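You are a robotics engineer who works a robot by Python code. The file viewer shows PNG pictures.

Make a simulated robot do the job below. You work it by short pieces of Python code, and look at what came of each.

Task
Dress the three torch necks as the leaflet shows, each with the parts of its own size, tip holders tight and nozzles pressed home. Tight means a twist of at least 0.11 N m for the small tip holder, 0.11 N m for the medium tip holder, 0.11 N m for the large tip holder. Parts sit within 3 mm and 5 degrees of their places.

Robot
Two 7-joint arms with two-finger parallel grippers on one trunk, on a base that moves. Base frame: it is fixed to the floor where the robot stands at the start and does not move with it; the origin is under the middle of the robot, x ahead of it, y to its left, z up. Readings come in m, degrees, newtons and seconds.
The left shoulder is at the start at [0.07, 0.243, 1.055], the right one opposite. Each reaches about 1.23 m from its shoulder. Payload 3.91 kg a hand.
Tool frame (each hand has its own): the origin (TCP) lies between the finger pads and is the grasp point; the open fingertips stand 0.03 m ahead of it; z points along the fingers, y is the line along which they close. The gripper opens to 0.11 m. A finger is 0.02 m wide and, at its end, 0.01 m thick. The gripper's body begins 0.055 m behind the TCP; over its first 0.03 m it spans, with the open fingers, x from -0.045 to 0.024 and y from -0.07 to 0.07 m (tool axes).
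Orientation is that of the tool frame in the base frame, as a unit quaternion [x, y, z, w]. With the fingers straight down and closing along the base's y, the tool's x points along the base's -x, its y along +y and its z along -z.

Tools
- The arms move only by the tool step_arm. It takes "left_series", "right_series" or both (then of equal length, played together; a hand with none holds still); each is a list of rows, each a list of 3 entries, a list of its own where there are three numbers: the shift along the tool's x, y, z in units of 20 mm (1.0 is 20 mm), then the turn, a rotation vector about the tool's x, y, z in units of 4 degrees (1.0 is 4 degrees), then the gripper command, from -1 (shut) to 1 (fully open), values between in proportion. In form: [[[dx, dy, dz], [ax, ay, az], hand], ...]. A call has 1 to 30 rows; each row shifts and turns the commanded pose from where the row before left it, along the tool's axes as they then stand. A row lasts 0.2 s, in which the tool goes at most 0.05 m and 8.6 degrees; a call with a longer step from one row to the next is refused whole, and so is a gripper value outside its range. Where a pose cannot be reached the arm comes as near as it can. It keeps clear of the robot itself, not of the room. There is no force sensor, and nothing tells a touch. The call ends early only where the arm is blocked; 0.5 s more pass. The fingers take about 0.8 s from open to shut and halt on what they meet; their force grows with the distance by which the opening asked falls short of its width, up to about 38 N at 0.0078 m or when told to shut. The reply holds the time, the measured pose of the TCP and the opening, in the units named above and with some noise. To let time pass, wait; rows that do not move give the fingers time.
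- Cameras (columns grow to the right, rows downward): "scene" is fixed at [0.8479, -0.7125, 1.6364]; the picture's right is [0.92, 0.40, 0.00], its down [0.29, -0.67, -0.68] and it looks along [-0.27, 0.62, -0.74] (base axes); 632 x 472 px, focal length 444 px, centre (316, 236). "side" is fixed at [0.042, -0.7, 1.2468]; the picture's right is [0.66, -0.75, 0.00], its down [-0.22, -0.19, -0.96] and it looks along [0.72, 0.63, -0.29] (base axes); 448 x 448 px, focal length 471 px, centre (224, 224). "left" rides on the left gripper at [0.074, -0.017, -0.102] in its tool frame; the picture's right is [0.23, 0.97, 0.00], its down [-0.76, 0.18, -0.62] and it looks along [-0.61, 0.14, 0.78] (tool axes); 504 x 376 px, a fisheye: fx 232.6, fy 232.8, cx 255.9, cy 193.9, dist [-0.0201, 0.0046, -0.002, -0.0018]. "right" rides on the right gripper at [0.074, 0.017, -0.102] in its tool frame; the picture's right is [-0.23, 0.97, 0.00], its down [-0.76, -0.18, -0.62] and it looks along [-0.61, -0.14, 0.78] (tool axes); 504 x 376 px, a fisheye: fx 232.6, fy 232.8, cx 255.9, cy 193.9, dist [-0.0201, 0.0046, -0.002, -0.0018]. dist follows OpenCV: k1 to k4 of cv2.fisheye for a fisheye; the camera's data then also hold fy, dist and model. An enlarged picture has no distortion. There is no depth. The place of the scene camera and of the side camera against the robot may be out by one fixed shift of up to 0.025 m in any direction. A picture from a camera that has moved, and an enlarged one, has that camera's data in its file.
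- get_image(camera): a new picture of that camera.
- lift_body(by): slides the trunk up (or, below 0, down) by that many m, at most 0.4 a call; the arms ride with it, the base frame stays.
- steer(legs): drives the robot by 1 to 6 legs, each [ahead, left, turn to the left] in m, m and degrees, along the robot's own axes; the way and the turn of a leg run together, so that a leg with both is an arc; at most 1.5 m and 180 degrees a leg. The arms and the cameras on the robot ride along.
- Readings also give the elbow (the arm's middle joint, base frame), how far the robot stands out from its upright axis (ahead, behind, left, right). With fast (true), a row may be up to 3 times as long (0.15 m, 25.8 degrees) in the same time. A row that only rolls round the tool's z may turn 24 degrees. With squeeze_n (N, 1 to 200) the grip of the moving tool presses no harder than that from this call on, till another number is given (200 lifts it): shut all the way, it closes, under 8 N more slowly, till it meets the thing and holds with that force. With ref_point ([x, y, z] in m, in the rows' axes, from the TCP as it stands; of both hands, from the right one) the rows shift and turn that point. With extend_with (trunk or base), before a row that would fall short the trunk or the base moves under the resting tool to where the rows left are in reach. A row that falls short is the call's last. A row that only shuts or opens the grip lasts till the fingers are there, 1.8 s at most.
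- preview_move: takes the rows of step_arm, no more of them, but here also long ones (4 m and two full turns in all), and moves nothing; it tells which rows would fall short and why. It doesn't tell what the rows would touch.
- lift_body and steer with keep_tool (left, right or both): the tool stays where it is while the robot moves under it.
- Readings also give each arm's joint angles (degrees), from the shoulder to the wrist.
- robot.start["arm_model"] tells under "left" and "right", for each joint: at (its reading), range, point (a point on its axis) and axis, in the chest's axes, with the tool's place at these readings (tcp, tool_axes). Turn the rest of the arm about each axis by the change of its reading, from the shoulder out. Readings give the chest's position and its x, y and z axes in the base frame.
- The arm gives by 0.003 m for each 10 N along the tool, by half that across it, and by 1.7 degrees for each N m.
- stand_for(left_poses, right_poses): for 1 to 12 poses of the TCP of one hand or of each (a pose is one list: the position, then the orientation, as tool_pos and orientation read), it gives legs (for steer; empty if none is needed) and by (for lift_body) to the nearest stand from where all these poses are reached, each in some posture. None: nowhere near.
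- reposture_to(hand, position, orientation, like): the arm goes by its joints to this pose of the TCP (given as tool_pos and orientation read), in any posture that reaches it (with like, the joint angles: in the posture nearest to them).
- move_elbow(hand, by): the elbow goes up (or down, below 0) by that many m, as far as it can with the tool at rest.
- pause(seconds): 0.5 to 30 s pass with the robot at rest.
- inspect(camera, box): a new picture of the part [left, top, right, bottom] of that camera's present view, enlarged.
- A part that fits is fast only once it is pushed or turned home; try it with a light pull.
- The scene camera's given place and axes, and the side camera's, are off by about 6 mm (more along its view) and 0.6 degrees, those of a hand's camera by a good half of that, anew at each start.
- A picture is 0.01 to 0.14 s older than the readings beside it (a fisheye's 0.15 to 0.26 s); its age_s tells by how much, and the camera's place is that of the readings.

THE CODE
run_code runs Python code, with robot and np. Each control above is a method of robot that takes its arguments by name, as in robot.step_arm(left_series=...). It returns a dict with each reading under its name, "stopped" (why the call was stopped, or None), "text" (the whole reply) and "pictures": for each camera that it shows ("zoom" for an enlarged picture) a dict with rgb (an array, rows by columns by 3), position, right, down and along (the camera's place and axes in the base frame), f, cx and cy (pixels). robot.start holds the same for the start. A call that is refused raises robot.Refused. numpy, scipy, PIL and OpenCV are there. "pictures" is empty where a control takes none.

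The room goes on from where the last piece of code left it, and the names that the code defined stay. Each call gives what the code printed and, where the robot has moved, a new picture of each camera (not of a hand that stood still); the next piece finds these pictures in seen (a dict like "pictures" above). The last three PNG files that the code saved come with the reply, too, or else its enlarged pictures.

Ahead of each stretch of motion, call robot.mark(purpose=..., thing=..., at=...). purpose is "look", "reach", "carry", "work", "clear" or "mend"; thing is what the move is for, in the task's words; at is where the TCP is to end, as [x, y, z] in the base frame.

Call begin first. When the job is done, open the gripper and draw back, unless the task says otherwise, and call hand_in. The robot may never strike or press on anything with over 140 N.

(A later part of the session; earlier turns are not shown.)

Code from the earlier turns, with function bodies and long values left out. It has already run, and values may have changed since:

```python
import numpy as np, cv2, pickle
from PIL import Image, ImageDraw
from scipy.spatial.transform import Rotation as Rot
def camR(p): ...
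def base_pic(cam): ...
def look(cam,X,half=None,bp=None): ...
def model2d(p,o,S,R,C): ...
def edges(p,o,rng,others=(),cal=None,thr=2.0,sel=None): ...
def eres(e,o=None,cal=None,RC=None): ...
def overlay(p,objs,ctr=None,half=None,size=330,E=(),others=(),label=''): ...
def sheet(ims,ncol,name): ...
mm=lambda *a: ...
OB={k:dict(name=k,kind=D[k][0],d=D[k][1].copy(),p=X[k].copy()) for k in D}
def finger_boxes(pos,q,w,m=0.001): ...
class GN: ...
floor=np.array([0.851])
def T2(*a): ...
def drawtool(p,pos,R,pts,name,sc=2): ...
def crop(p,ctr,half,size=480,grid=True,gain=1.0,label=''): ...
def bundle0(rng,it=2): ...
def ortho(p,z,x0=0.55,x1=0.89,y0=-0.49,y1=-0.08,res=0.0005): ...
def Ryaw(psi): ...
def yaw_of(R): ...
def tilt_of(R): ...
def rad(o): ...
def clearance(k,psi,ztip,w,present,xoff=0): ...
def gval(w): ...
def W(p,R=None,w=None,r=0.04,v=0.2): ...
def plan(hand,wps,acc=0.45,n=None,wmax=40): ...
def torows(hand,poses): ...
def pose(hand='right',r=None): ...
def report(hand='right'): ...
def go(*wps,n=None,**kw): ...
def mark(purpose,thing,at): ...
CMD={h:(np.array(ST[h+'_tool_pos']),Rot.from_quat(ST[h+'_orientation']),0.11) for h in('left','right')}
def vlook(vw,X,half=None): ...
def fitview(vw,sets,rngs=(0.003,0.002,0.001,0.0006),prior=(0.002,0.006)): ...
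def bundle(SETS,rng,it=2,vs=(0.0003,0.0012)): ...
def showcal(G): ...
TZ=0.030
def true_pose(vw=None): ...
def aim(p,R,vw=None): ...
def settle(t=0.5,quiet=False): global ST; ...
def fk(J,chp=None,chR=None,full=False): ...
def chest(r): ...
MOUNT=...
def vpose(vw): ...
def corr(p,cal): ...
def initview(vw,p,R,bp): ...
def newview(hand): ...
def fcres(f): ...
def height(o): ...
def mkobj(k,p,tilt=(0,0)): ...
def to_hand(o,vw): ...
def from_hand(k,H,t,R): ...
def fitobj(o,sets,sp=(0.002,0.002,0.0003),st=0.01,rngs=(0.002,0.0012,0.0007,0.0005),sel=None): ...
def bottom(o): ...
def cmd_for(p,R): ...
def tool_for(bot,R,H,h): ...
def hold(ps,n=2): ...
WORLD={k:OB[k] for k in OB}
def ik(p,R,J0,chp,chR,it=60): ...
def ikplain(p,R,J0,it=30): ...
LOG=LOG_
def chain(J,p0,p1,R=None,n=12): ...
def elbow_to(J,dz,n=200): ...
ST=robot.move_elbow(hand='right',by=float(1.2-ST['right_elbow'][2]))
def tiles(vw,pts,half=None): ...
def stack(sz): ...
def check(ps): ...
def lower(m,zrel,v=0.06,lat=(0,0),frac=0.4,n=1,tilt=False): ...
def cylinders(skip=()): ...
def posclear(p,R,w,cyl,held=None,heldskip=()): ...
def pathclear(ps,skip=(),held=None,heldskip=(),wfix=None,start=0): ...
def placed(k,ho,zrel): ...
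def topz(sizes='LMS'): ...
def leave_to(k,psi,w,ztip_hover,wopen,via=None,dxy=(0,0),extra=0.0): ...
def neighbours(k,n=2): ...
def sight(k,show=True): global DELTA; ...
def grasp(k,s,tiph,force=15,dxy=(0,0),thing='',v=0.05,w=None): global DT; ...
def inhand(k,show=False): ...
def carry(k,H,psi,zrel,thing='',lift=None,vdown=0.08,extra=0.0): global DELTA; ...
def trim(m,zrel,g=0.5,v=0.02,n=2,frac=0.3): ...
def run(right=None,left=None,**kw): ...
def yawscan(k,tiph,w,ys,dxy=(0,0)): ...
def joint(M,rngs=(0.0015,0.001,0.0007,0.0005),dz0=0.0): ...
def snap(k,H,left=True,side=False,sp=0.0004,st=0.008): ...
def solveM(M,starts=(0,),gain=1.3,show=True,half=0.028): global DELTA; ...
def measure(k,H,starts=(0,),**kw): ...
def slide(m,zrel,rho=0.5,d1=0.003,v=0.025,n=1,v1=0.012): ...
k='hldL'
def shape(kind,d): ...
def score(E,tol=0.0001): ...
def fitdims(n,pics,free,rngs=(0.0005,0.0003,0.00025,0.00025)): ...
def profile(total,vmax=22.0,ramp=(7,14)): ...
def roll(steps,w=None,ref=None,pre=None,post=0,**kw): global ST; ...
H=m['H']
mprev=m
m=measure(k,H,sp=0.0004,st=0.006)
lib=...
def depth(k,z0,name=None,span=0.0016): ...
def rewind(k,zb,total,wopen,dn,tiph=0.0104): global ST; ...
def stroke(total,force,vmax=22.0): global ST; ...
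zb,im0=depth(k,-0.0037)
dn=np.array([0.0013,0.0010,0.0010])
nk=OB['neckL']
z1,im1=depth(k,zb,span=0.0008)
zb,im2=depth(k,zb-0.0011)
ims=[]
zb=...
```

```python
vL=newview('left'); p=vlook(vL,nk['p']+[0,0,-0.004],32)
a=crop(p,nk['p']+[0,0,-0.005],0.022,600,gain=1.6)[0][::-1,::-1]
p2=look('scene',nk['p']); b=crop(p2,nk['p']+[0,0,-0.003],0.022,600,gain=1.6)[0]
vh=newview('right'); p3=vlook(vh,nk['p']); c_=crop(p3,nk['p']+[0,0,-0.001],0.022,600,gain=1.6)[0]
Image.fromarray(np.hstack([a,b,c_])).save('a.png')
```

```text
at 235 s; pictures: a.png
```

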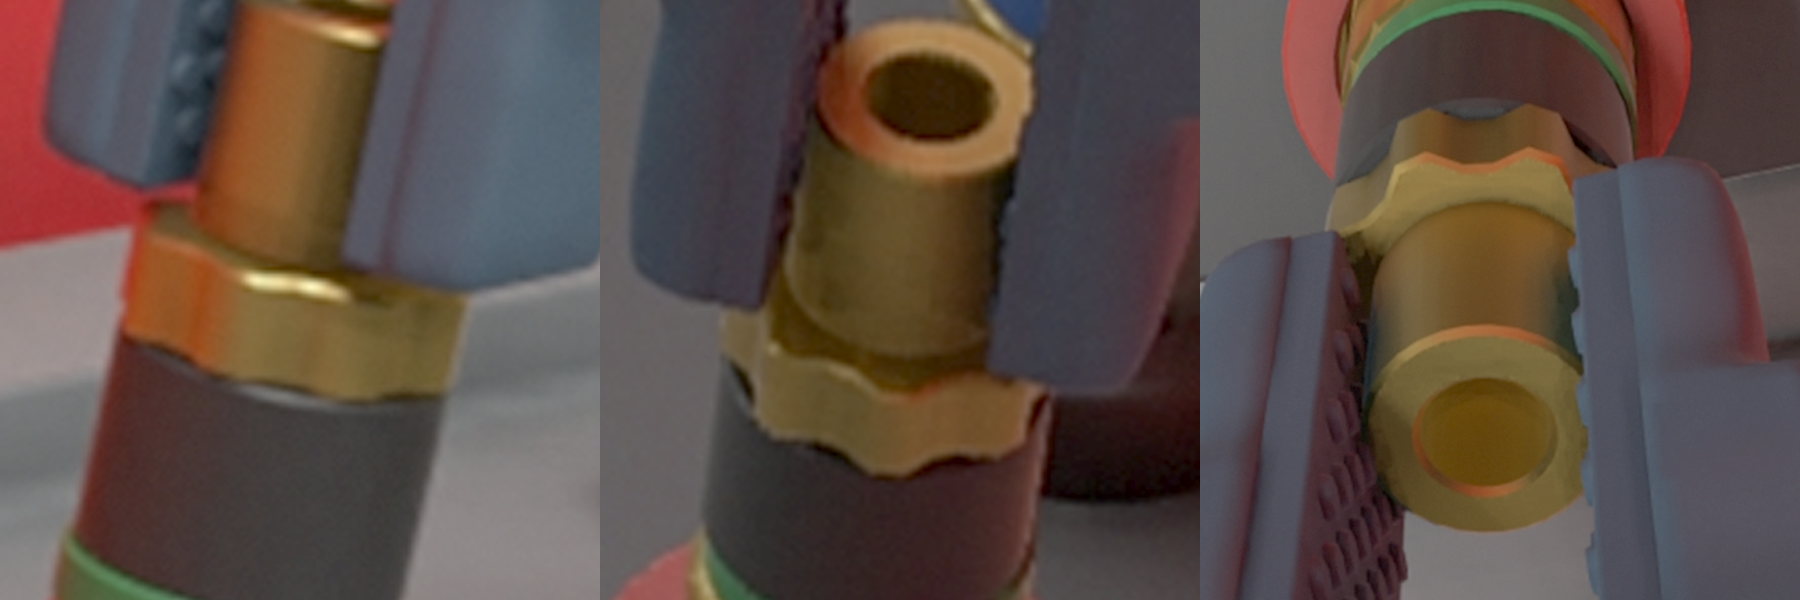

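```python
def starpic(k,label=''):
    nk=OB['neck'+k[-1]]; vL=newview('left'); p=vlook(vL,nk['p'],32); p2=look('scene',nk['p'])
    return np.vstack([crop(p,nk['p']+[0,0,-0.003],0.017,300,gain=1.5)[0][::-1,::-1],crop(p2,nk['p']+[0,0,-0.003],0.017,300,gain=1.5,label=label)[0]])
def yawerr():
    b=base_pic('right'); R2=Rot.from_matrix(camR(b))*MOUNT['right'][1].inv()
    return np.degrees((R2*CMD['right'][1].inv()).as_rotvec()[2]),np.degrees((pose()[1]*CMD['right'][1].inv()).as_rotvec()[2])
mark('work','large tip holder',nk['p']+[0,0,zb+0.0404])
rewind(k,zb,150,0.029,dn); ims=[starpic(k,'open')]; print('free',yawerr())
c=CMD['right']; run(right=[(c[0],c[1],0.0)],squeeze_n=200); print('shut',yawerr())
for st in([4,4],[6,6]):
    roll(st); print(yawerr()); ims.append(starpic(k,'%d'%yaw_of(CMD['right'][1])))
sheet(ims,len(ims),'a.png')
```

```text
right t=237.9 pos [ 0.69   -0.0241  0.9957] err mm [ 0.62  1.74 -0.12] rot err [0.04 0.16 0.09] yaw 63.1 w 28.8 J [104.   32.8 -91.4 109.3 103.  -91.7  13.6] 
free (np.float64(-0.04272056540347507), np.float64(0.08734678694867053))
right t=238.7 pos [ 0.6903 -0.0266  0.9972] err mm [ 0.92 -0.76  1.38] rot err [ 0.    0.   -0.23] yaw 62.8 w 15.7 J [104.1  32.9 -91.4 109.4 102.8 -91.8  13.8] 
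shut (np.float64(-0.06619527662372443), np.float64(-0.22775047401907472))
right t=239.5 pos [ 0.6895 -0.0236  0.9978] err mm [0.12 2.24 1.98] rot err [-0.26 -0.   -0.23] yaw 54.8 w 15.3 J [104.3  32.7 -91.7 109.2 103.  -91.7  21.7] 
(np.float64(0.031877514750563135), np.float64(-0.23005845419704885))
right t=240.2 pos [ 0.6898 -0.0241  0.9963] err mm [0.42 1.74 0.48] rot err [-0.15  0.06  0.18] yaw 43.2 w 14.7 J [105.3  32.7 -92.9 109.4 103.5 -90.8  33.2] 
(np.float64(0.18796950846853216), np.float64(0.1773044381402954))
at 240 s; pictures: scene, right, side, a.png
```

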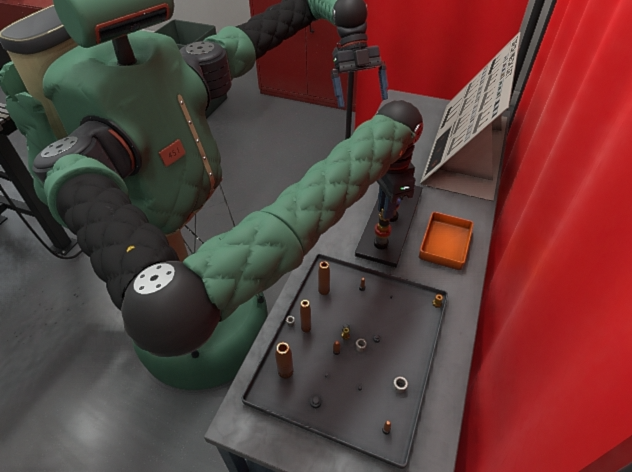

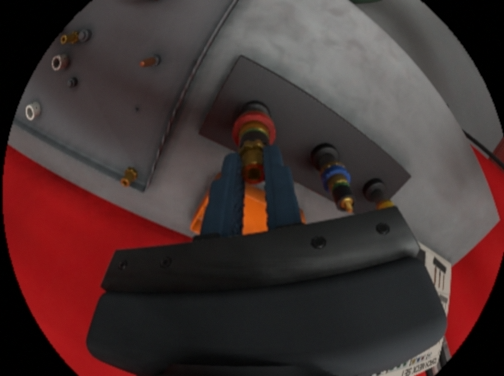

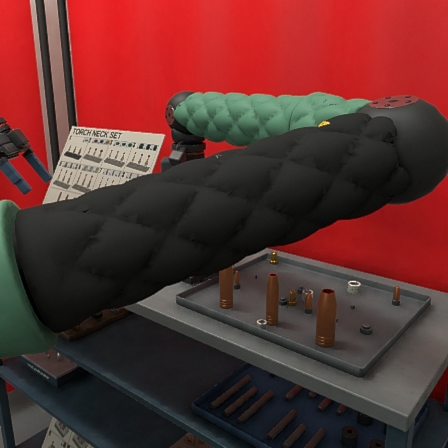

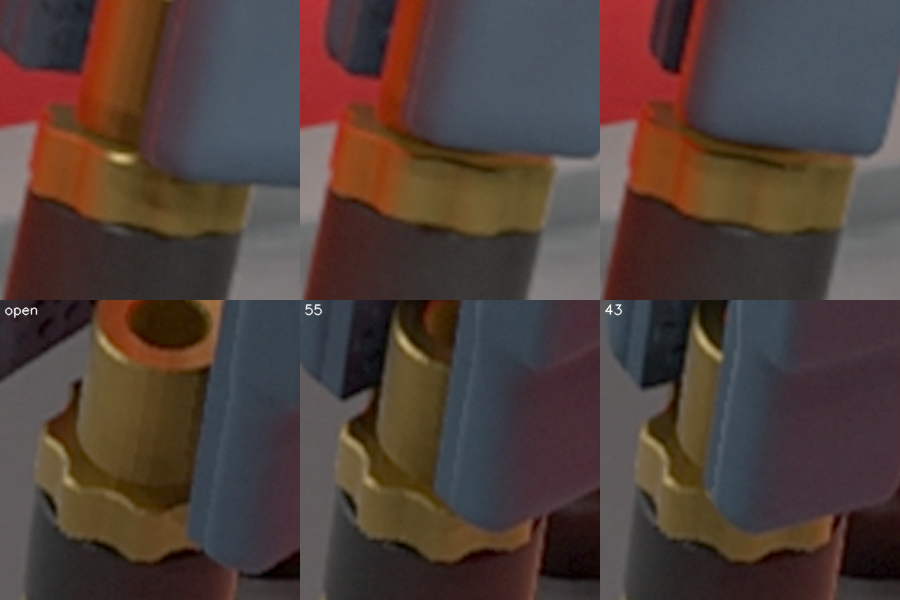

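```python
o=mkobj('hldL',nk['p']+[0,0,zb+0.0254]); o['on']=True; WORLD['hldL']=o
k='hldM'; DT=[np.array([0.0007,0.0002,0.0002]),Rot.identity()]
yawscan(k,0.0105,0.022,range(-15,20,3)); yawscan(k,0.0105,0.022,range(-15,20,3),dxy=(-0.001,0))
op,ps,tgt=leave_to(k,1,0.022,floor[0]+0.034,0.027)
cl=pathclear(ps); check(op+ps); assert cl>0.003
mark('clear','large tip holder',CMD['right'][0]); run(right=op,quiet=True)
mark('reach','medium tip holder',tgt); run(right=ps); settle(quiet=True)
s=sight(k)
Image.fromarray(starpic('hldL')).save('c.png')
```

```text
hldM [(-15, np.float64(-1.8)), (-12, np.float64(-0.8)), (-9, np.float64(0.3)), (-6, np.float64(1.3)), (-3, np.float64(2.4)), (0, np.float64(3.5)), (3, np.float64(3.2)), (6, np.float64(2.1)), (9, np.float64(1.0)), (12, np.float64(-0.0)), (15, np.float64(-1.0)), (18, np.float64(-1.8))]
hldM [(-15, np.float64(-0.8)), (-12, np.float64(0.2)), (-9, np.float64(1.3)), (-6, np.float64(2.3)), (-3, np.float64(3.4)), (0, np.float64(4.5)), (3, np.float64(4.2)), (6, np.float64(3.1)), (9, np.float64(2.0)), (12, np.float64(1.0)), (15, np.float64(-0.0)), (18, np.float64(-1.0))]
clear: hldL/finger 2.4@0, hldM/finger 8.5@11, hldL/upfinger 31.0@4, ringL/finger 54.3@4, hldL/body 61.4@5 | rows 13
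Traceback (most recent call last):
  File "code100", line 6, in <module>
    cl=pathclear(ps); check(op+ps); assert cl>0.003
                                           ^^^^^^^^
AssertionError
at 240 s; pictures: scene, side
```

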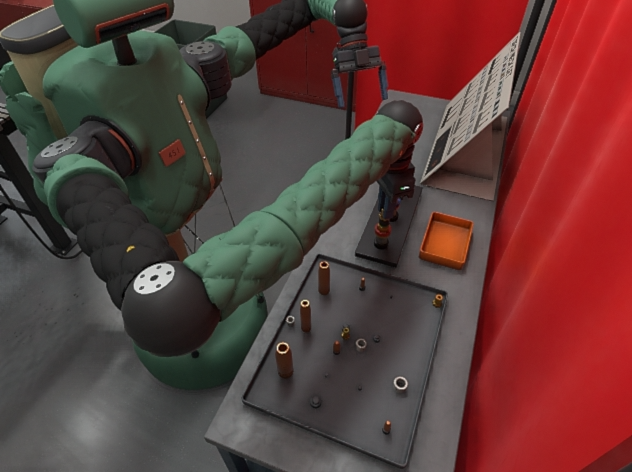

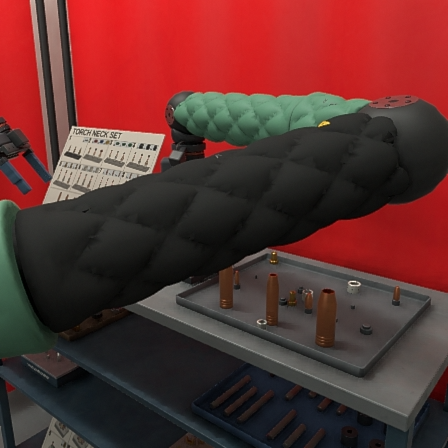

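```python
mark('clear','large tip holder',CMD['right'][0]); run(right=op,quiet=True)
mark('reach','medium tip holder',tgt); run(right=ps); settle(quiet=True)
s=sight(k)
Image.fromarray(starpic('hldL')).save('c.png')
```

```text
right t=243.7 pos [ 0.8464 -0.1314  0.919 ] err mm [-0.52 -0.35  1.02] rot err [ 0.11  0.12 -0.2 ] yaw 0.8 w 21.9 J [100.6  35.2 -99.   91.7  98.4 -86.6  54.8] 
hldM tool-part xy mm [-0.12 -0.57] tips over floor 34.7 tilt [ 0.12 -0.08] part shift [-0.01 -0.    0.01] view c [0.78 0.21 0.15] DELTA [ 0.58 -0.37  0.87] [ 0.08  0.12 -0.14] ['hldM']
at 244 s; pictures: scene, right, side, a.png, c.png
```

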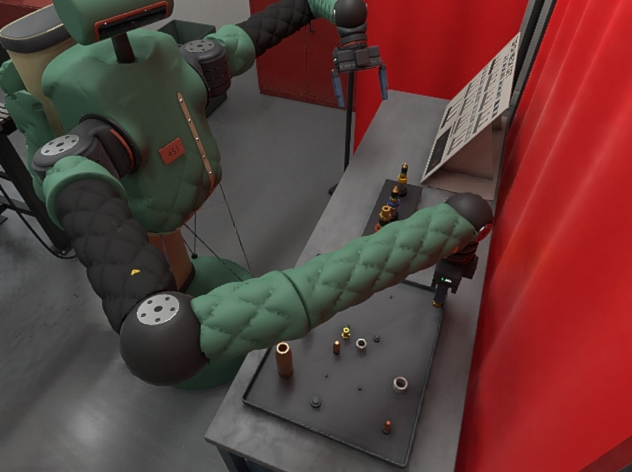

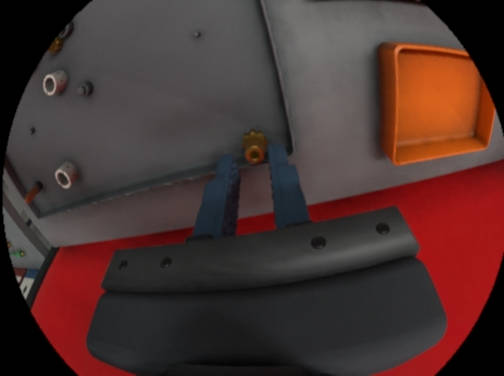

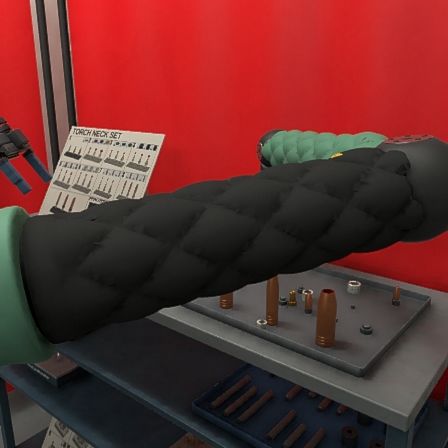

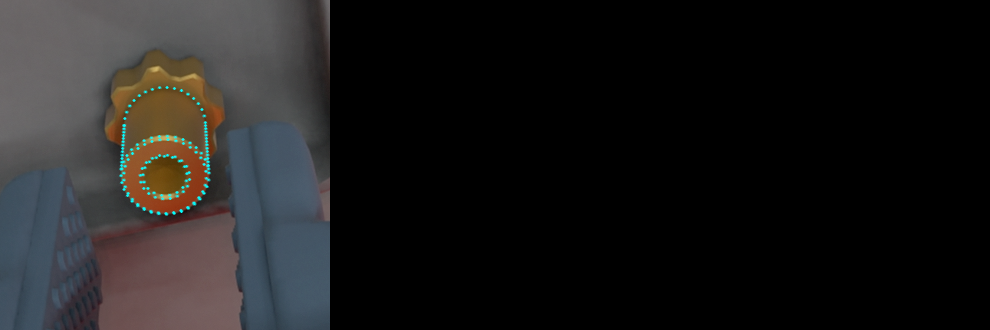

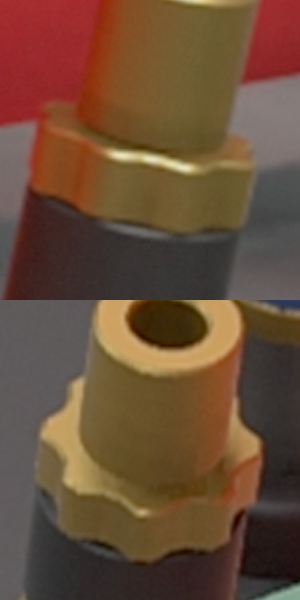

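```python
src=open('lib12.py').read().replace("sp=(0.001,0.001,0.0003),st=0.005)","sp=(0.001,0.001,0.0003),st=0.005,rngs=(0.002,0.0012,0.0007,0.0005,0.0003,0.00025))").replace("    vh=newview('right'); o=WORLD.pop(k)","    vh=newview('right'); o=WORLD.pop(k)"); open('lib12.py','w').write(src); exec(src)
DT=[np.array([0.0007,0.0001,0.0006]),Rot.identity()]
grasp(k,s,0.0125,force=18,thing='medium tip holder')
H=inhand(k); assert abs(ST['right_gripper_width']-2*rad(OB[k]))<0.003 and abs(H[0][1])<0.0007
DN=[np.array([0.0010,0.0012,0.0009]),Rot.identity()]
ps,tg=carry(k,H,113,0.0050,vdown=0.05)
mark('carry','medium tip holder',tg); run(right=ps); settle(quiet=True)
m=measure(k,H,sp=0.0003,st=0.004)
```

```text
clear: wall 4.0@2, ringL/cam 70.6@1, neckL/cam 71.2@1 | rows 3
right t=246.4 pos [ 0.8468 -0.1283  0.8973] err mm [-0.15  2.51  1.3 ] rot err [-0.12  0.34 -0.2 ] yaw 0.8 w 12.9 J [ 99.2  35.  -99.3  91.7  97.2 -85.7  55. ] 
hldM in hand [ 0.03 -0.05 17.23] axis [ 0.28 -0.03] bottom beyond tips 12.6 shift [-0.43  1.82  0.03] w 12.9 d 13.6
clear: neckM/finger 17.6@23, hldL/held 38.3@13, hldL/finger 43.5@10, hldL/cam 67.5@2, hldL/upfinger 68.0@7 | rows 25
right t=251.6 pos [0.6873 0.0689 1.0119] err mm [1.05 0.21 0.85] rot err [-0.16 -0.03 -0.41] yaw 112.6 w 12.9 J [101.8  23.1 -87.2 104.  102.  -94.4 -30.9] 
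hldM bottom-neck top mm [ 0.87 -0.47  5.9 ] tilt [ 0.19 -0.12] in-hand change [ 0.28  0.08 -0.3 ] | med res  right 0.08(106) left 0.24(83) scene 0.13(88)
   view c [0.21 0.   0.23] DELTA [1.88 1.12 1.5 ] [-0.14  0.08 -0.42]
at 252 s; pictures: scene, right, side, b.png, a.png
```

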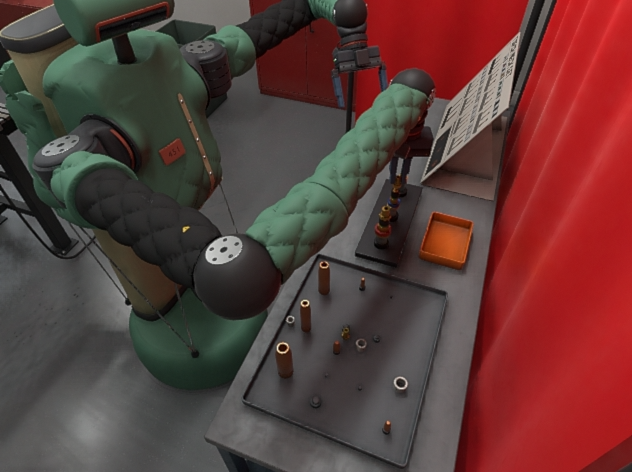

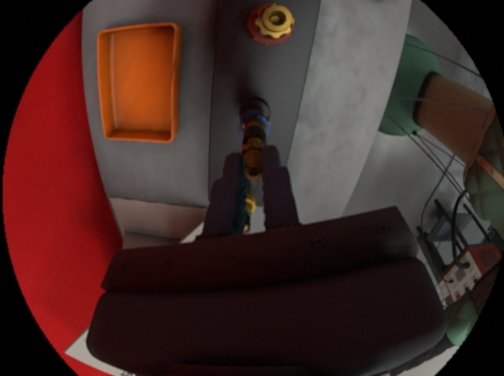

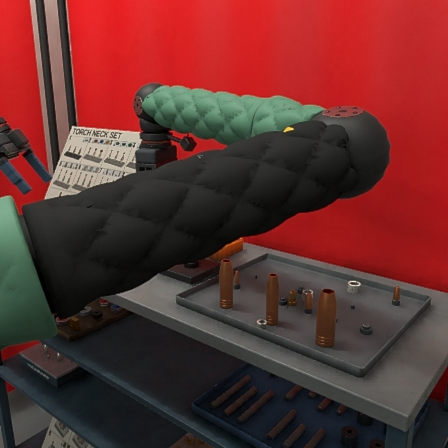

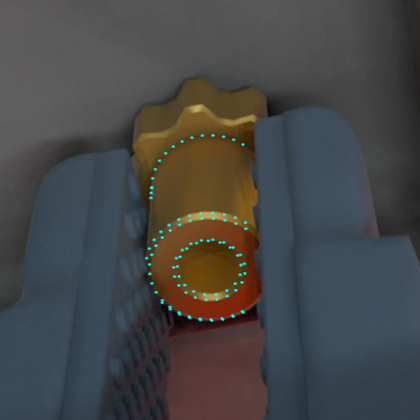

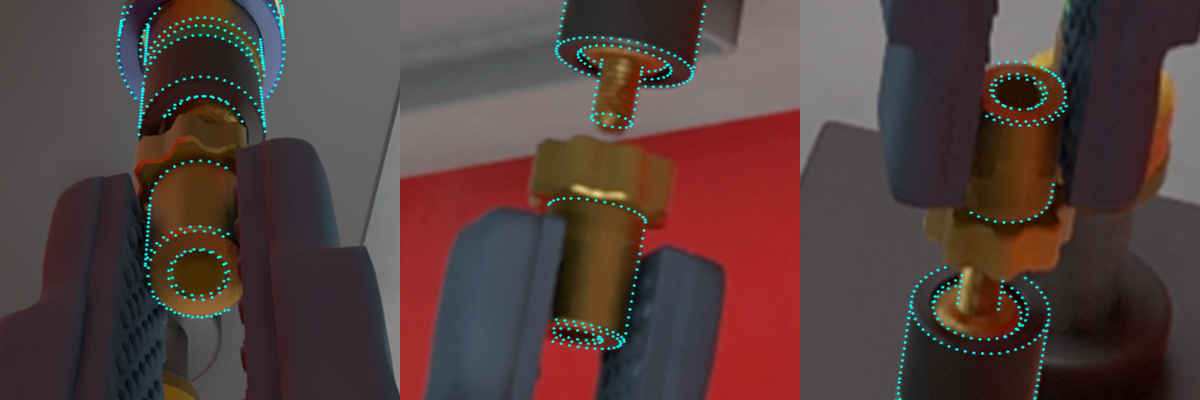

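```python
DM=np.array([0.0012,0.0011,0.0012])
H=m['H']; ps=slide(m,-0.0052,d1=0.002,v=0.010,v1=0.008); mark('carry','medium tip holder',ps[-1][0]); run(right=ps); settle(quiet=True)
m=measure(k,H,sp=0.0003,st=0.006)
```

```text
right t=253.8 pos [0.6872 0.0703 1.0021] err mm [1.47 1.13 2.  ] rot err [-0.16 -0.03 -0.41] yaw 112.6 w 12.9 J [101.2  23.1 -87.5 104.3 101.3 -94.  -30.7] 
hldM bottom-neck top mm [-0.1  -0.03 -3.71] tilt [ 0.05 -0.27] in-hand change [ 0.01  0.13 -0.03] | med res  right 0.08(110) left 0.18(79) left 0.11(16) scene 0.16(96)
   view c [ 0.11  0.21 -0.11] DELTA [1.49 1.07 2.81] [-0.15  0.06 -0.44]
at 254 s; pictures: scene, right, side, a.png
```

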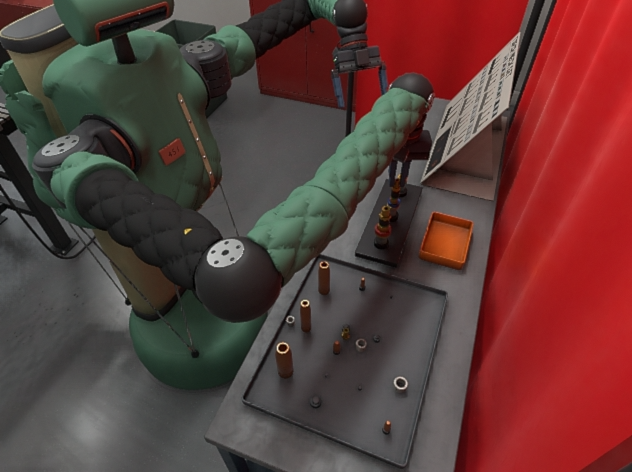

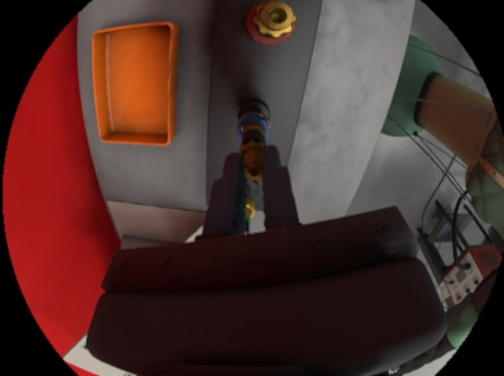

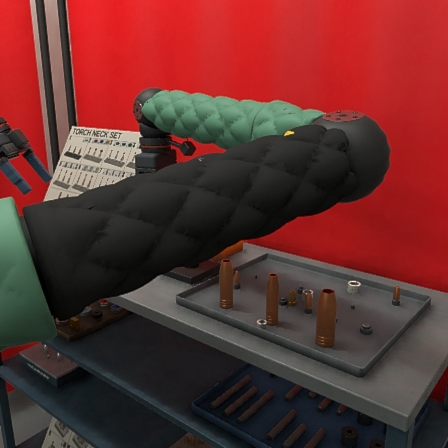

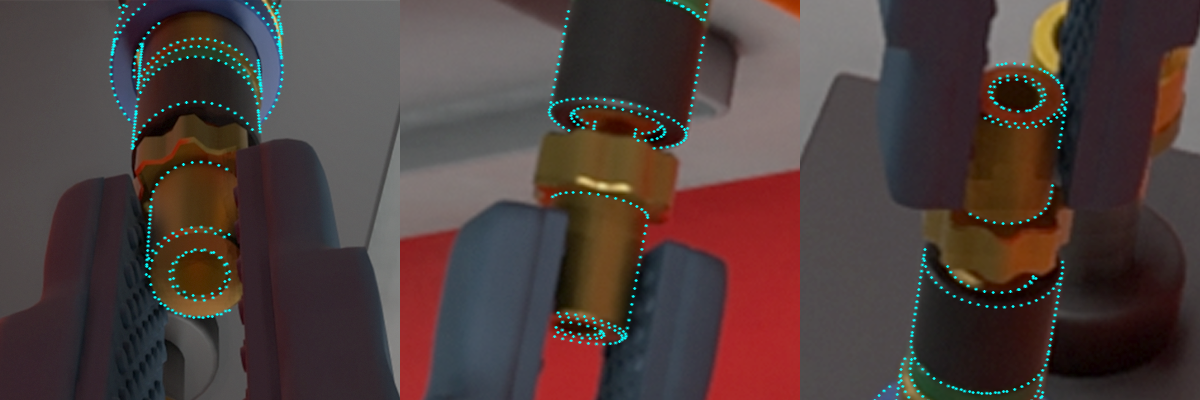

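```python
H=m['H']; nk=OB['neckM']; mark('work','medium tip holder',m['t'])
c=CMD['right']; run(right=[(c[0]+[0,0,-0.001],c[1]*Rot.from_euler('z',5,degrees=True),0.0)],quiet=True)
roll(profile(190,ramp=(10,16)),ref=H[0])
z0=m['off'][2]; zb,im=depth(k,z0-0.0005,span=0.0008); ims=[im]; print('depth',zb,zb-z0)
assert z0-zb>0.0002
dn=np.array([0.0013,0.0011,0.0010])
for i in range(3):
    mark('work','medium tip holder',nk['p']+[0,0,zb+0.0404])
    rewind(k,zb-0.0003,320,0.026,dn); stroke(320,18)
    z2,im=depth(k,zb-0.0009,span=0.0008); ims.append(im); print('depth',z2,z2-zb); adv=zb-z2; zb=z2
    if adv<0.0005: break
sheet(ims,4,'a.png')
```

```text
right t=257.5 pos [0.6881 0.0694 1.0004] err mm [2.53 0.91 1.3 ] rot err [-0.09  0.08 -0.05] yaw -82.0 w 12.2 J [ 114.    22.  -102.8  104.4  110.4  -81.4  160.5] 
depth -0.004250136102987856 -0.0005407120360618745
right t=261.7 pos [0.6883 0.069  1.0001] err mm [2.35 0.11 0.93] rot err [-0.19 -0.37 -0.1 ] yaw -122.1 w 26.1 J [  95.6   22.7  -81.2  104.6   97.1  -99.1 -155.2] 
right t=266.7 pos [0.6871 0.0706 0.9992] err mm [1.15 1.71 0.03] rot err [ 0.09 -0.08 -0.21] yaw -82.2 w 12.0 J [ 113.5   22.2 -102.4  104.6  109.9  -81.5  160.9] 
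depth -0.005103115701675653 -0.0008529795986877975
right t=271.0 pos [0.6869 0.0686 0.9991] err mm [ 0.95 -0.29  0.78] rot err [ 0.14  0.21 -0.26] yaw -122.3 w 26.0 J [  95.9   22.8  -81.3  104.5   97.9  -98.8 -155.1] 
right t=276.1 pos [0.6867 0.07   0.9982] err mm [ 0.75  1.11 -0.12] rot err [ 0.01 -0.16 -0.38] yaw -82.4 w 11.9 J [ 113.2   22.3 -102.1  104.7  109.6  -81.6  161.2] 
depth -0.005990550535612371 -0.0008874348339367177
right t=280.6 pos [0.6871 0.0698 0.998 ] err mm [1.15 0.91 0.57] rot err [-0.2  -0.11  0.15] yaw -121.8 w 26.0 J [  95.3   22.7  -81.1  104.6   97.1  -99.3 -155.3] 
right t=285.5 pos [0.6878 0.069  0.9957] err mm [ 1.85  0.11 -1.73] rot err [-0.02  0.32 -0.46] yaw -82.5 w 12.0 J [ 113.1   22.3 -102.2  104.5  109.8  -81.8  161.1] 
depth -0.0069947562757906034 -0.0010042057401782323
at 285 s; pictures: scene, right, side, a.png
```

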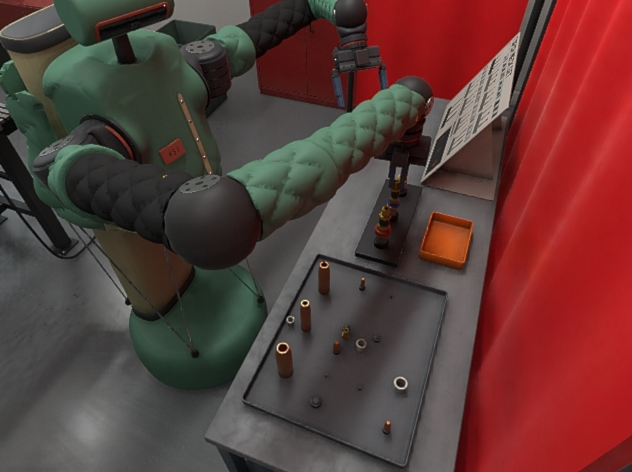

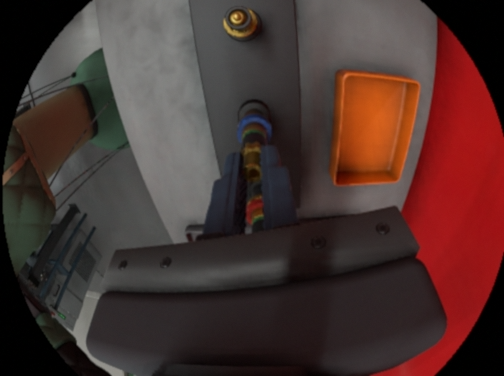

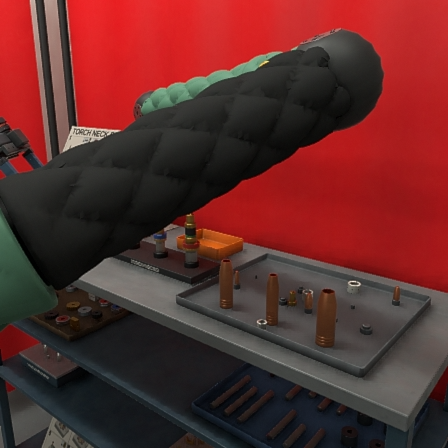

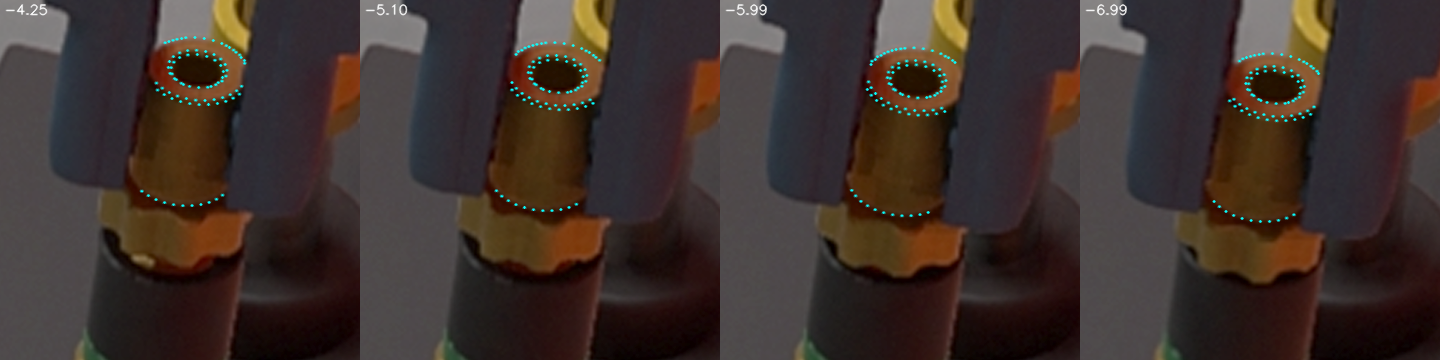

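```python
mark('work','medium tip holder',nk['p']+[0,0,zb+0.0404])
rewind(k,zb-0.0003,322,0.026,dn); stroke(306,200); print(yawerr()); a=starpic(k,'306')
z2,im=depth(k,zb-0.0008,span=0.0008); print('depth',z2,z2-zb); zb=z2
roll([8,8]); print(yawerr()); b=starpic(k,'322')
sheet([a,b],2,'a.png')
```

```text
right t=289.8 pos [0.6881 0.069  0.9955] err mm [ 2.15  0.11 -0.92] rot err [-0.27  0.24  0.16] yaw -119.8 w 26.0 J [  95.4   22.6  -81.3  104.5   97.3  -99.2 -157.4] 
right t=293.8 pos [0.6878 0.0688 0.9952] err mm [ 1.85 -0.09 -1.22] rot err [ 0.1  -0.06 -0.43] yaw -66.4 w 11.7 J [ 111.7   22.6 -100.5  104.7  108.5  -83.   145.6] 
(np.float64(-0.36586005435444663), np.float64(-0.4270804308846999))
depth -0.007840841476976834 -0.0008460852011862308
right t=294.5 pos [0.688  0.0698 0.9963] err mm [ 2.05  0.91 -0.12] rot err [ 0.09 -0.08 -0.3 ] yaw -82.3 w 11.7 J [ 112.7   22.4 -101.6  104.7  109.2  -82.1  161.2] 
(np.float64(-0.2551693484004355), np.float64(-0.2963901388064227))
at 294 s; pictures: scene, side, a.png
```

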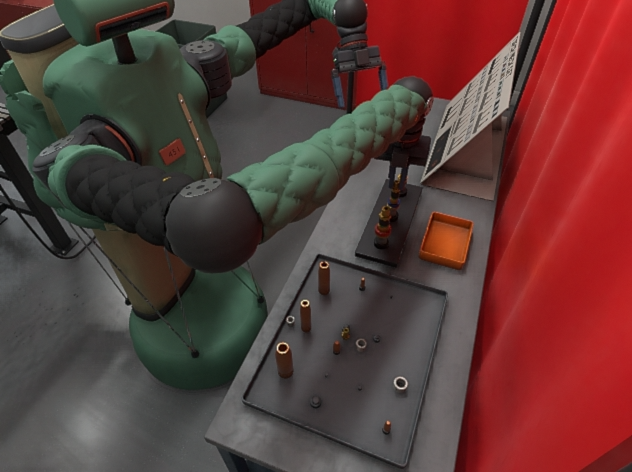

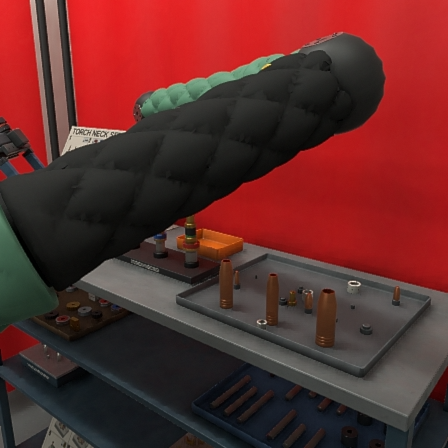

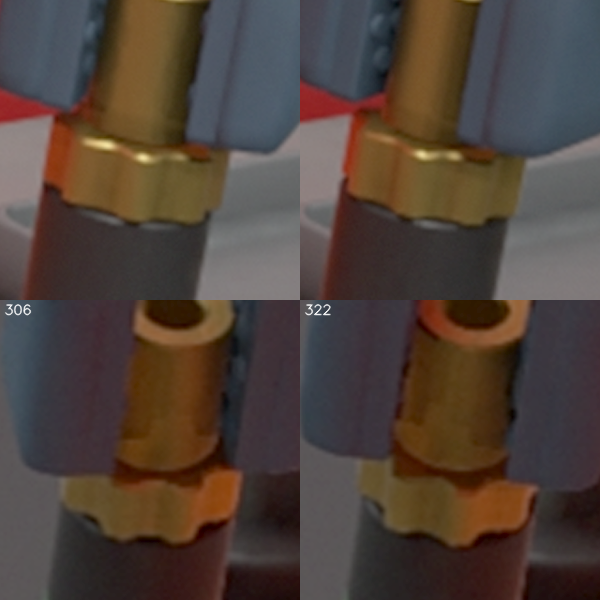

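```python
mark('work','medium tip holder',nk['p']+[0,0,zb+0.0404])
rewind(k,zb,257,0.026,dn); a=starpic(k,'open')
stroke(55,200,vmax=14); print(yawerr()); b=starpic(k,'55')
roll([7.5,7.5]); print(yawerr()); c_=starpic(k,'70')
z2,im=depth(k,zb,span=0.0004); print('depth',z2,z2-zb); zb=z2
sheet([a,b,c_],3,'a.png')
```

```text
right t=298.1 pos [0.6873 0.0709 0.9965] err mm [1.35 2.01 0.62] rot err [-0.22  0.12 -0.16] yaw 174.8 w 25.8 J [ 97.7  22.8 -83.8 104.4  98.9 -97.  -92.4] 
right t=300.2 pos [0.6877 0.0702 0.9971] err mm [1.75 1.31 1.22] rot err [ 0.11  0.2  -0.16] yaw 119.8 w 11.9 J [ 99.8  23.1 -86.5 104.4 100.4 -94.6 -37.9] 
(np.float64(0.05889788081316514), np.float64(-0.15805152737796643))
right t=300.9 pos [0.6877 0.0701 0.9971] err mm [1.75 1.21 1.22] rot err [-0.02  0.16  0.11] yaw 105.1 w 12.3 J [100.8  23.1 -87.5 104.4 101.1 -93.9 -23.2] 
(np.float64(0.036208654448277915), np.float64(0.11432723673455573))
depth -0.00792466430708283 -8.382283010599512e-05
at 301 s; pictures: scene, right, side, a.png
```

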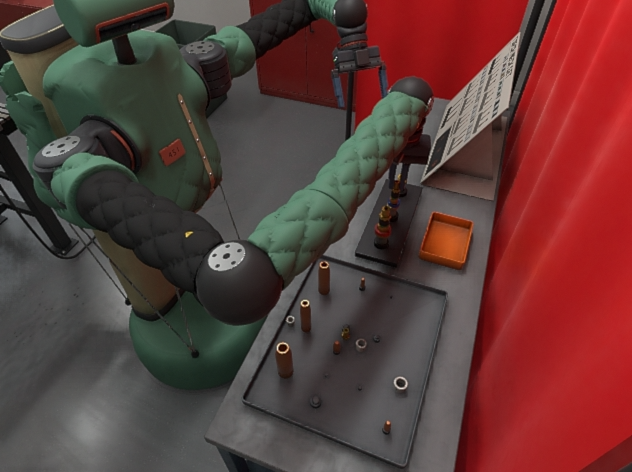

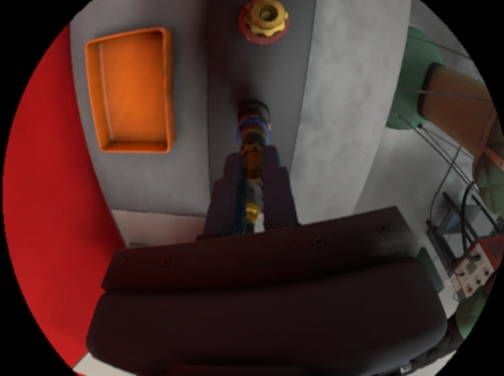

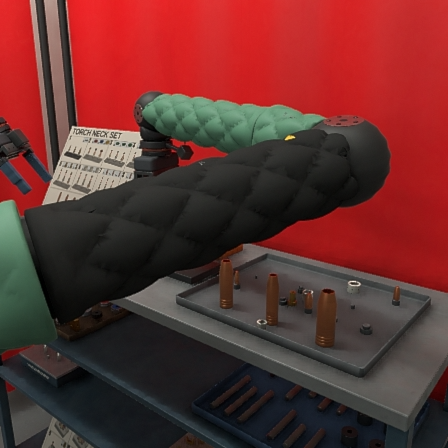

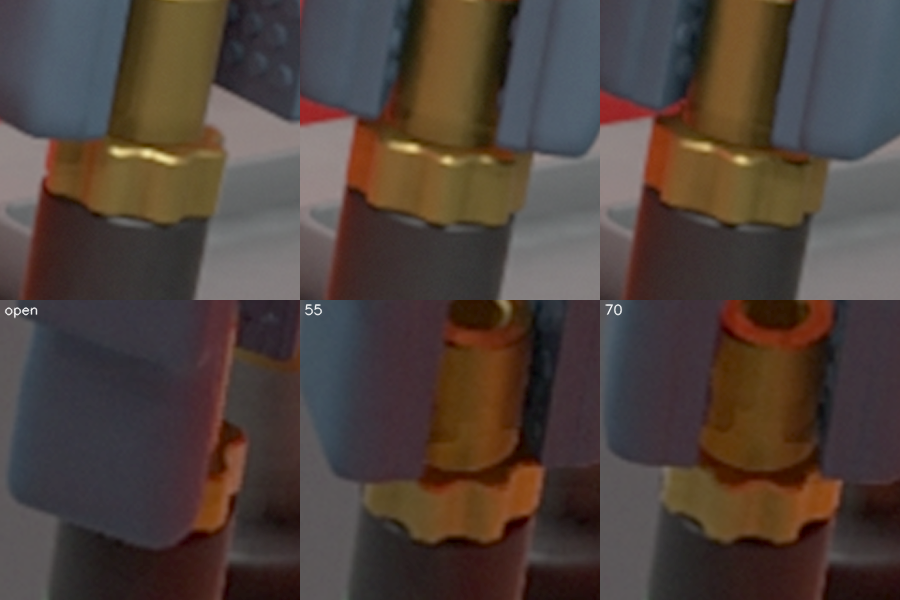

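```python
o=mkobj('hldM',nk['p']+[0,0,zb+0.0254]); o['on']=True; WORLD['hldM']=o
k='hldS'; DT=[np.array([0.0003,0.0005,0.0005]),Rot.identity()]
yawscan(k,0.011,0.020,range(70,130,5))
op,ps,tgt=leave_to(k,105,0.020,floor[0]+0.034,0.024)
cl=pathclear(ps); check(op+ps); assert cl>0.002
mark('clear','medium tip holder',CMD['right'][0]); run(right=op,quiet=True)
mark('reach','small tip holder',tgt); run(right=ps); settle(quiet=True)
s=sight(k)
```

```text
hldS [(70, np.float64(-0.8)), (75, np.float64(-0.8)), (80, np.float64(-0.8)), (85, np.float64(-0.7)), (90, np.float64(0.5)), (95, np.float64(1.7)), (100, np.float64(2.9)), (105, np.float64(4.2)), (110, np.float64(3.5)), (115, np.float64(2.3)), (120, np.float64(1.1)), (125, np.float64(-0.2))]
clear: hldM/finger 2.6@0, hldS/finger 8.6@16, hldL/finger 17.0@5, tipL/finger 17.7@15, nozM/finger 44.4@9 | rows 18
right t=305.7 pos [ 0.6975 -0.2769  0.9199] err mm [0.13 0.83 2.22] rot err [-0.02  0.16 -0.37] yaw 104.6 w 20.0 J [ 95.1  57.4 -89.5 114.8  94.2 -93.1 -47.1] 
hldS tool-part xy mm [ 0.64 -0.04] tips over floor 35.0 tilt [0.12 0.04] part shift [-0.01  0.01  0.  ] view c [ 0.28  0.08 -0.27] DELTA [0.94 0.46 1.51] [-0.04  0.12 -0.4 ] ['hldS', 'difM', 'tipL']
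at 306 s; pictures: scene, right, side, a.png
```

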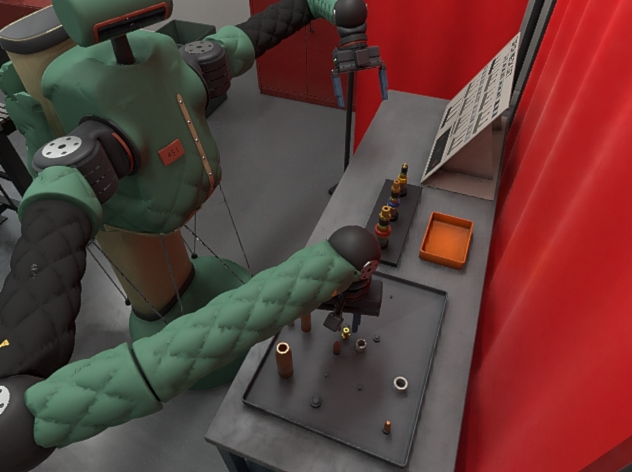

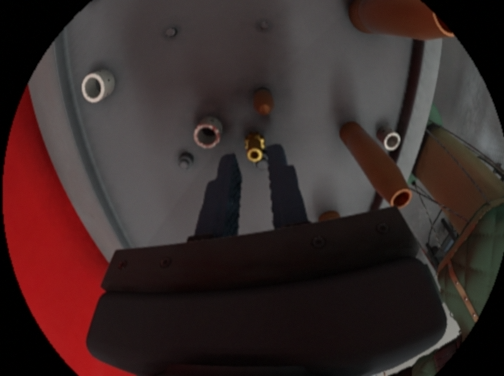

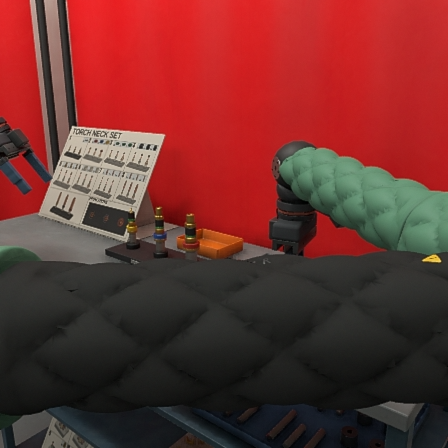

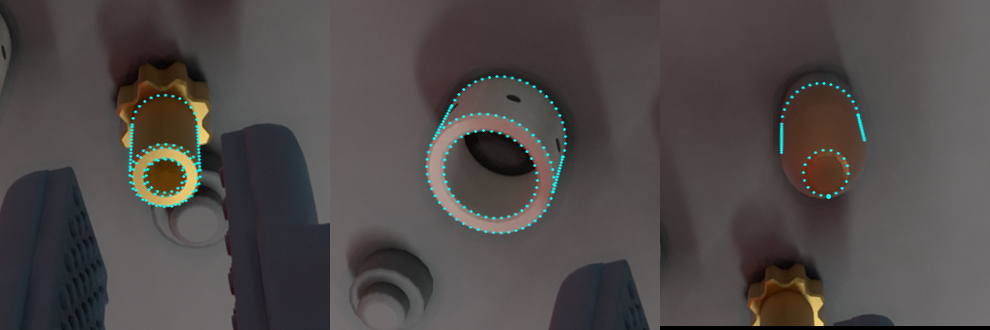

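```python
DT=[np.array([0.0005,0.0005,0.0008]),Rot.identity()]
grasp(k,s,0.012,force=20,thing='small tip holder')
H=inhand(k); assert abs(ST['right_gripper_width']-2*rad(OB[k]))<0.003 and abs(H[0][1])<0.0007
DN=[np.array([0.0013,0.0011,0.0010]),Rot.identity()]
ps,tg=carry(k,H,113,0.0050,vdown=0.05)
mark('carry','small tip holder',tg); run(right=ps); settle(quiet=True)
m=measure(k,H,sp=0.0003,st=0.004)
```

```text
clear: peg/finger 4.0@2, difM/finger 4.2@1 | rows 3
right t=308.2 pos [ 0.6984 -0.2771  0.8953] err mm [1.37 0.61 0.13] rot err [ 0.04 -0.32 -0.46] yaw 104.5 w 9.3 J [ 93.3  57.6 -89.9 115.1  92.4 -91.5 -47.1] 
hldS in hand [-0.1   0.1  15.95] axis [-0.02 -0.24] bottom beyond tips 11.4 shift [ 0.58  0.01 -0.01] w 9.3 d 10.9
clear: peg/held 3.9@1, neckS/finger 16.4@21, tipL/finger 18.2@1, tipL/held 23.2@2, hldL/held 28.9@9 | rows 23
right t=313.0 pos [0.6846 0.1637 1.0117] err mm [ 1.81 -0.14  2.01] rot err [ 0.19 -0.13 -0.16] yaw 112.8 w 9.3 J [101.3  13.6 -86.7  97.6 101.2 -93.9 -27.9] 
hldS bottom-neck top mm [ 0.45 -0.88  4.86] tilt [ 0.15 -0.11] in-hand change [ 0.02 -0.03 -0.06] | med res  right 0.05(58) left 0.11(47) scene 0.16(47)
   view c [-0.61  0.03 -0.06] DELTA [1.69 0.08 0.8 ] [ 0.18 -0.01 -0.32]
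at 314 s; pictures: scene, right, side, b.png, a.png
```

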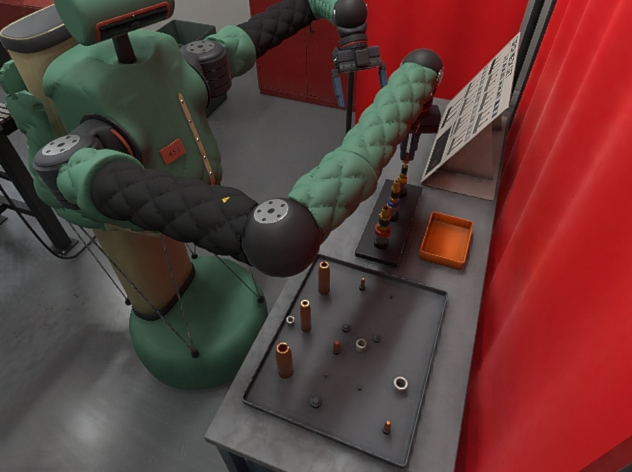

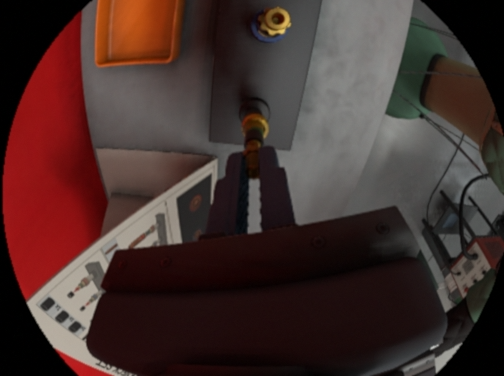

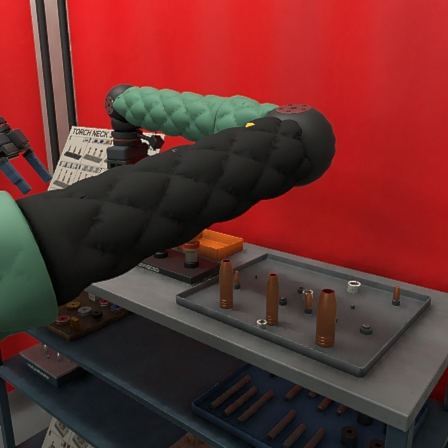

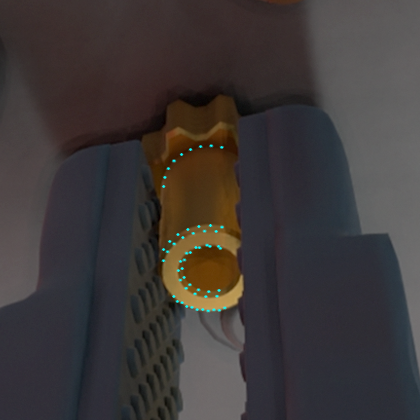

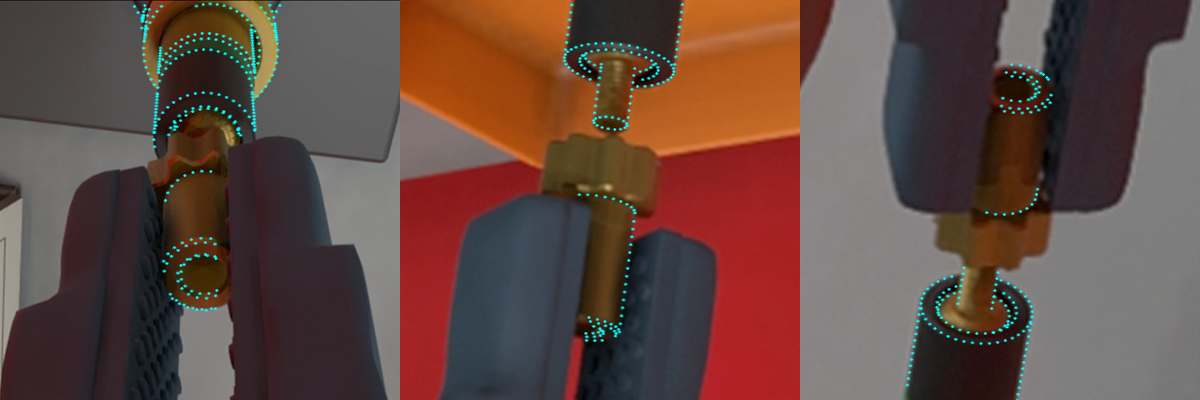

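```python
H=m['H']; ps=slide(m,-0.0062,d1=0.002,v=0.010,v1=0.008); mark('carry','small tip holder',ps[-1][0]); run(right=ps); settle(quiet=True)
m=measure(k,H,sp=0.0003,st=0.006)
```

```text
right t=315.3 pos [0.683  0.1647 1.0006] err mm [0.42 0.49 2.17] rot err [ 0.16  0.03 -0.16] yaw 112.8 w 9.3 J [100.7  13.5 -87.   97.8 100.7 -93.5 -27.8] 
hldS bottom-neck top mm [-0.15 -0.04 -4.62] tilt [ 0.1  -0.08] in-hand change [0.   0.06 0.03] | med res  right 0.08(59) left 0.17(47) scene 0.19(49)
   view c [ 1.11 -0.02  0.63] DELTA [1.34 0.61 2.61] [ 0.11  0.04 -0.3 ]
at 316 s; pictures: scene, right, side, a.png
```

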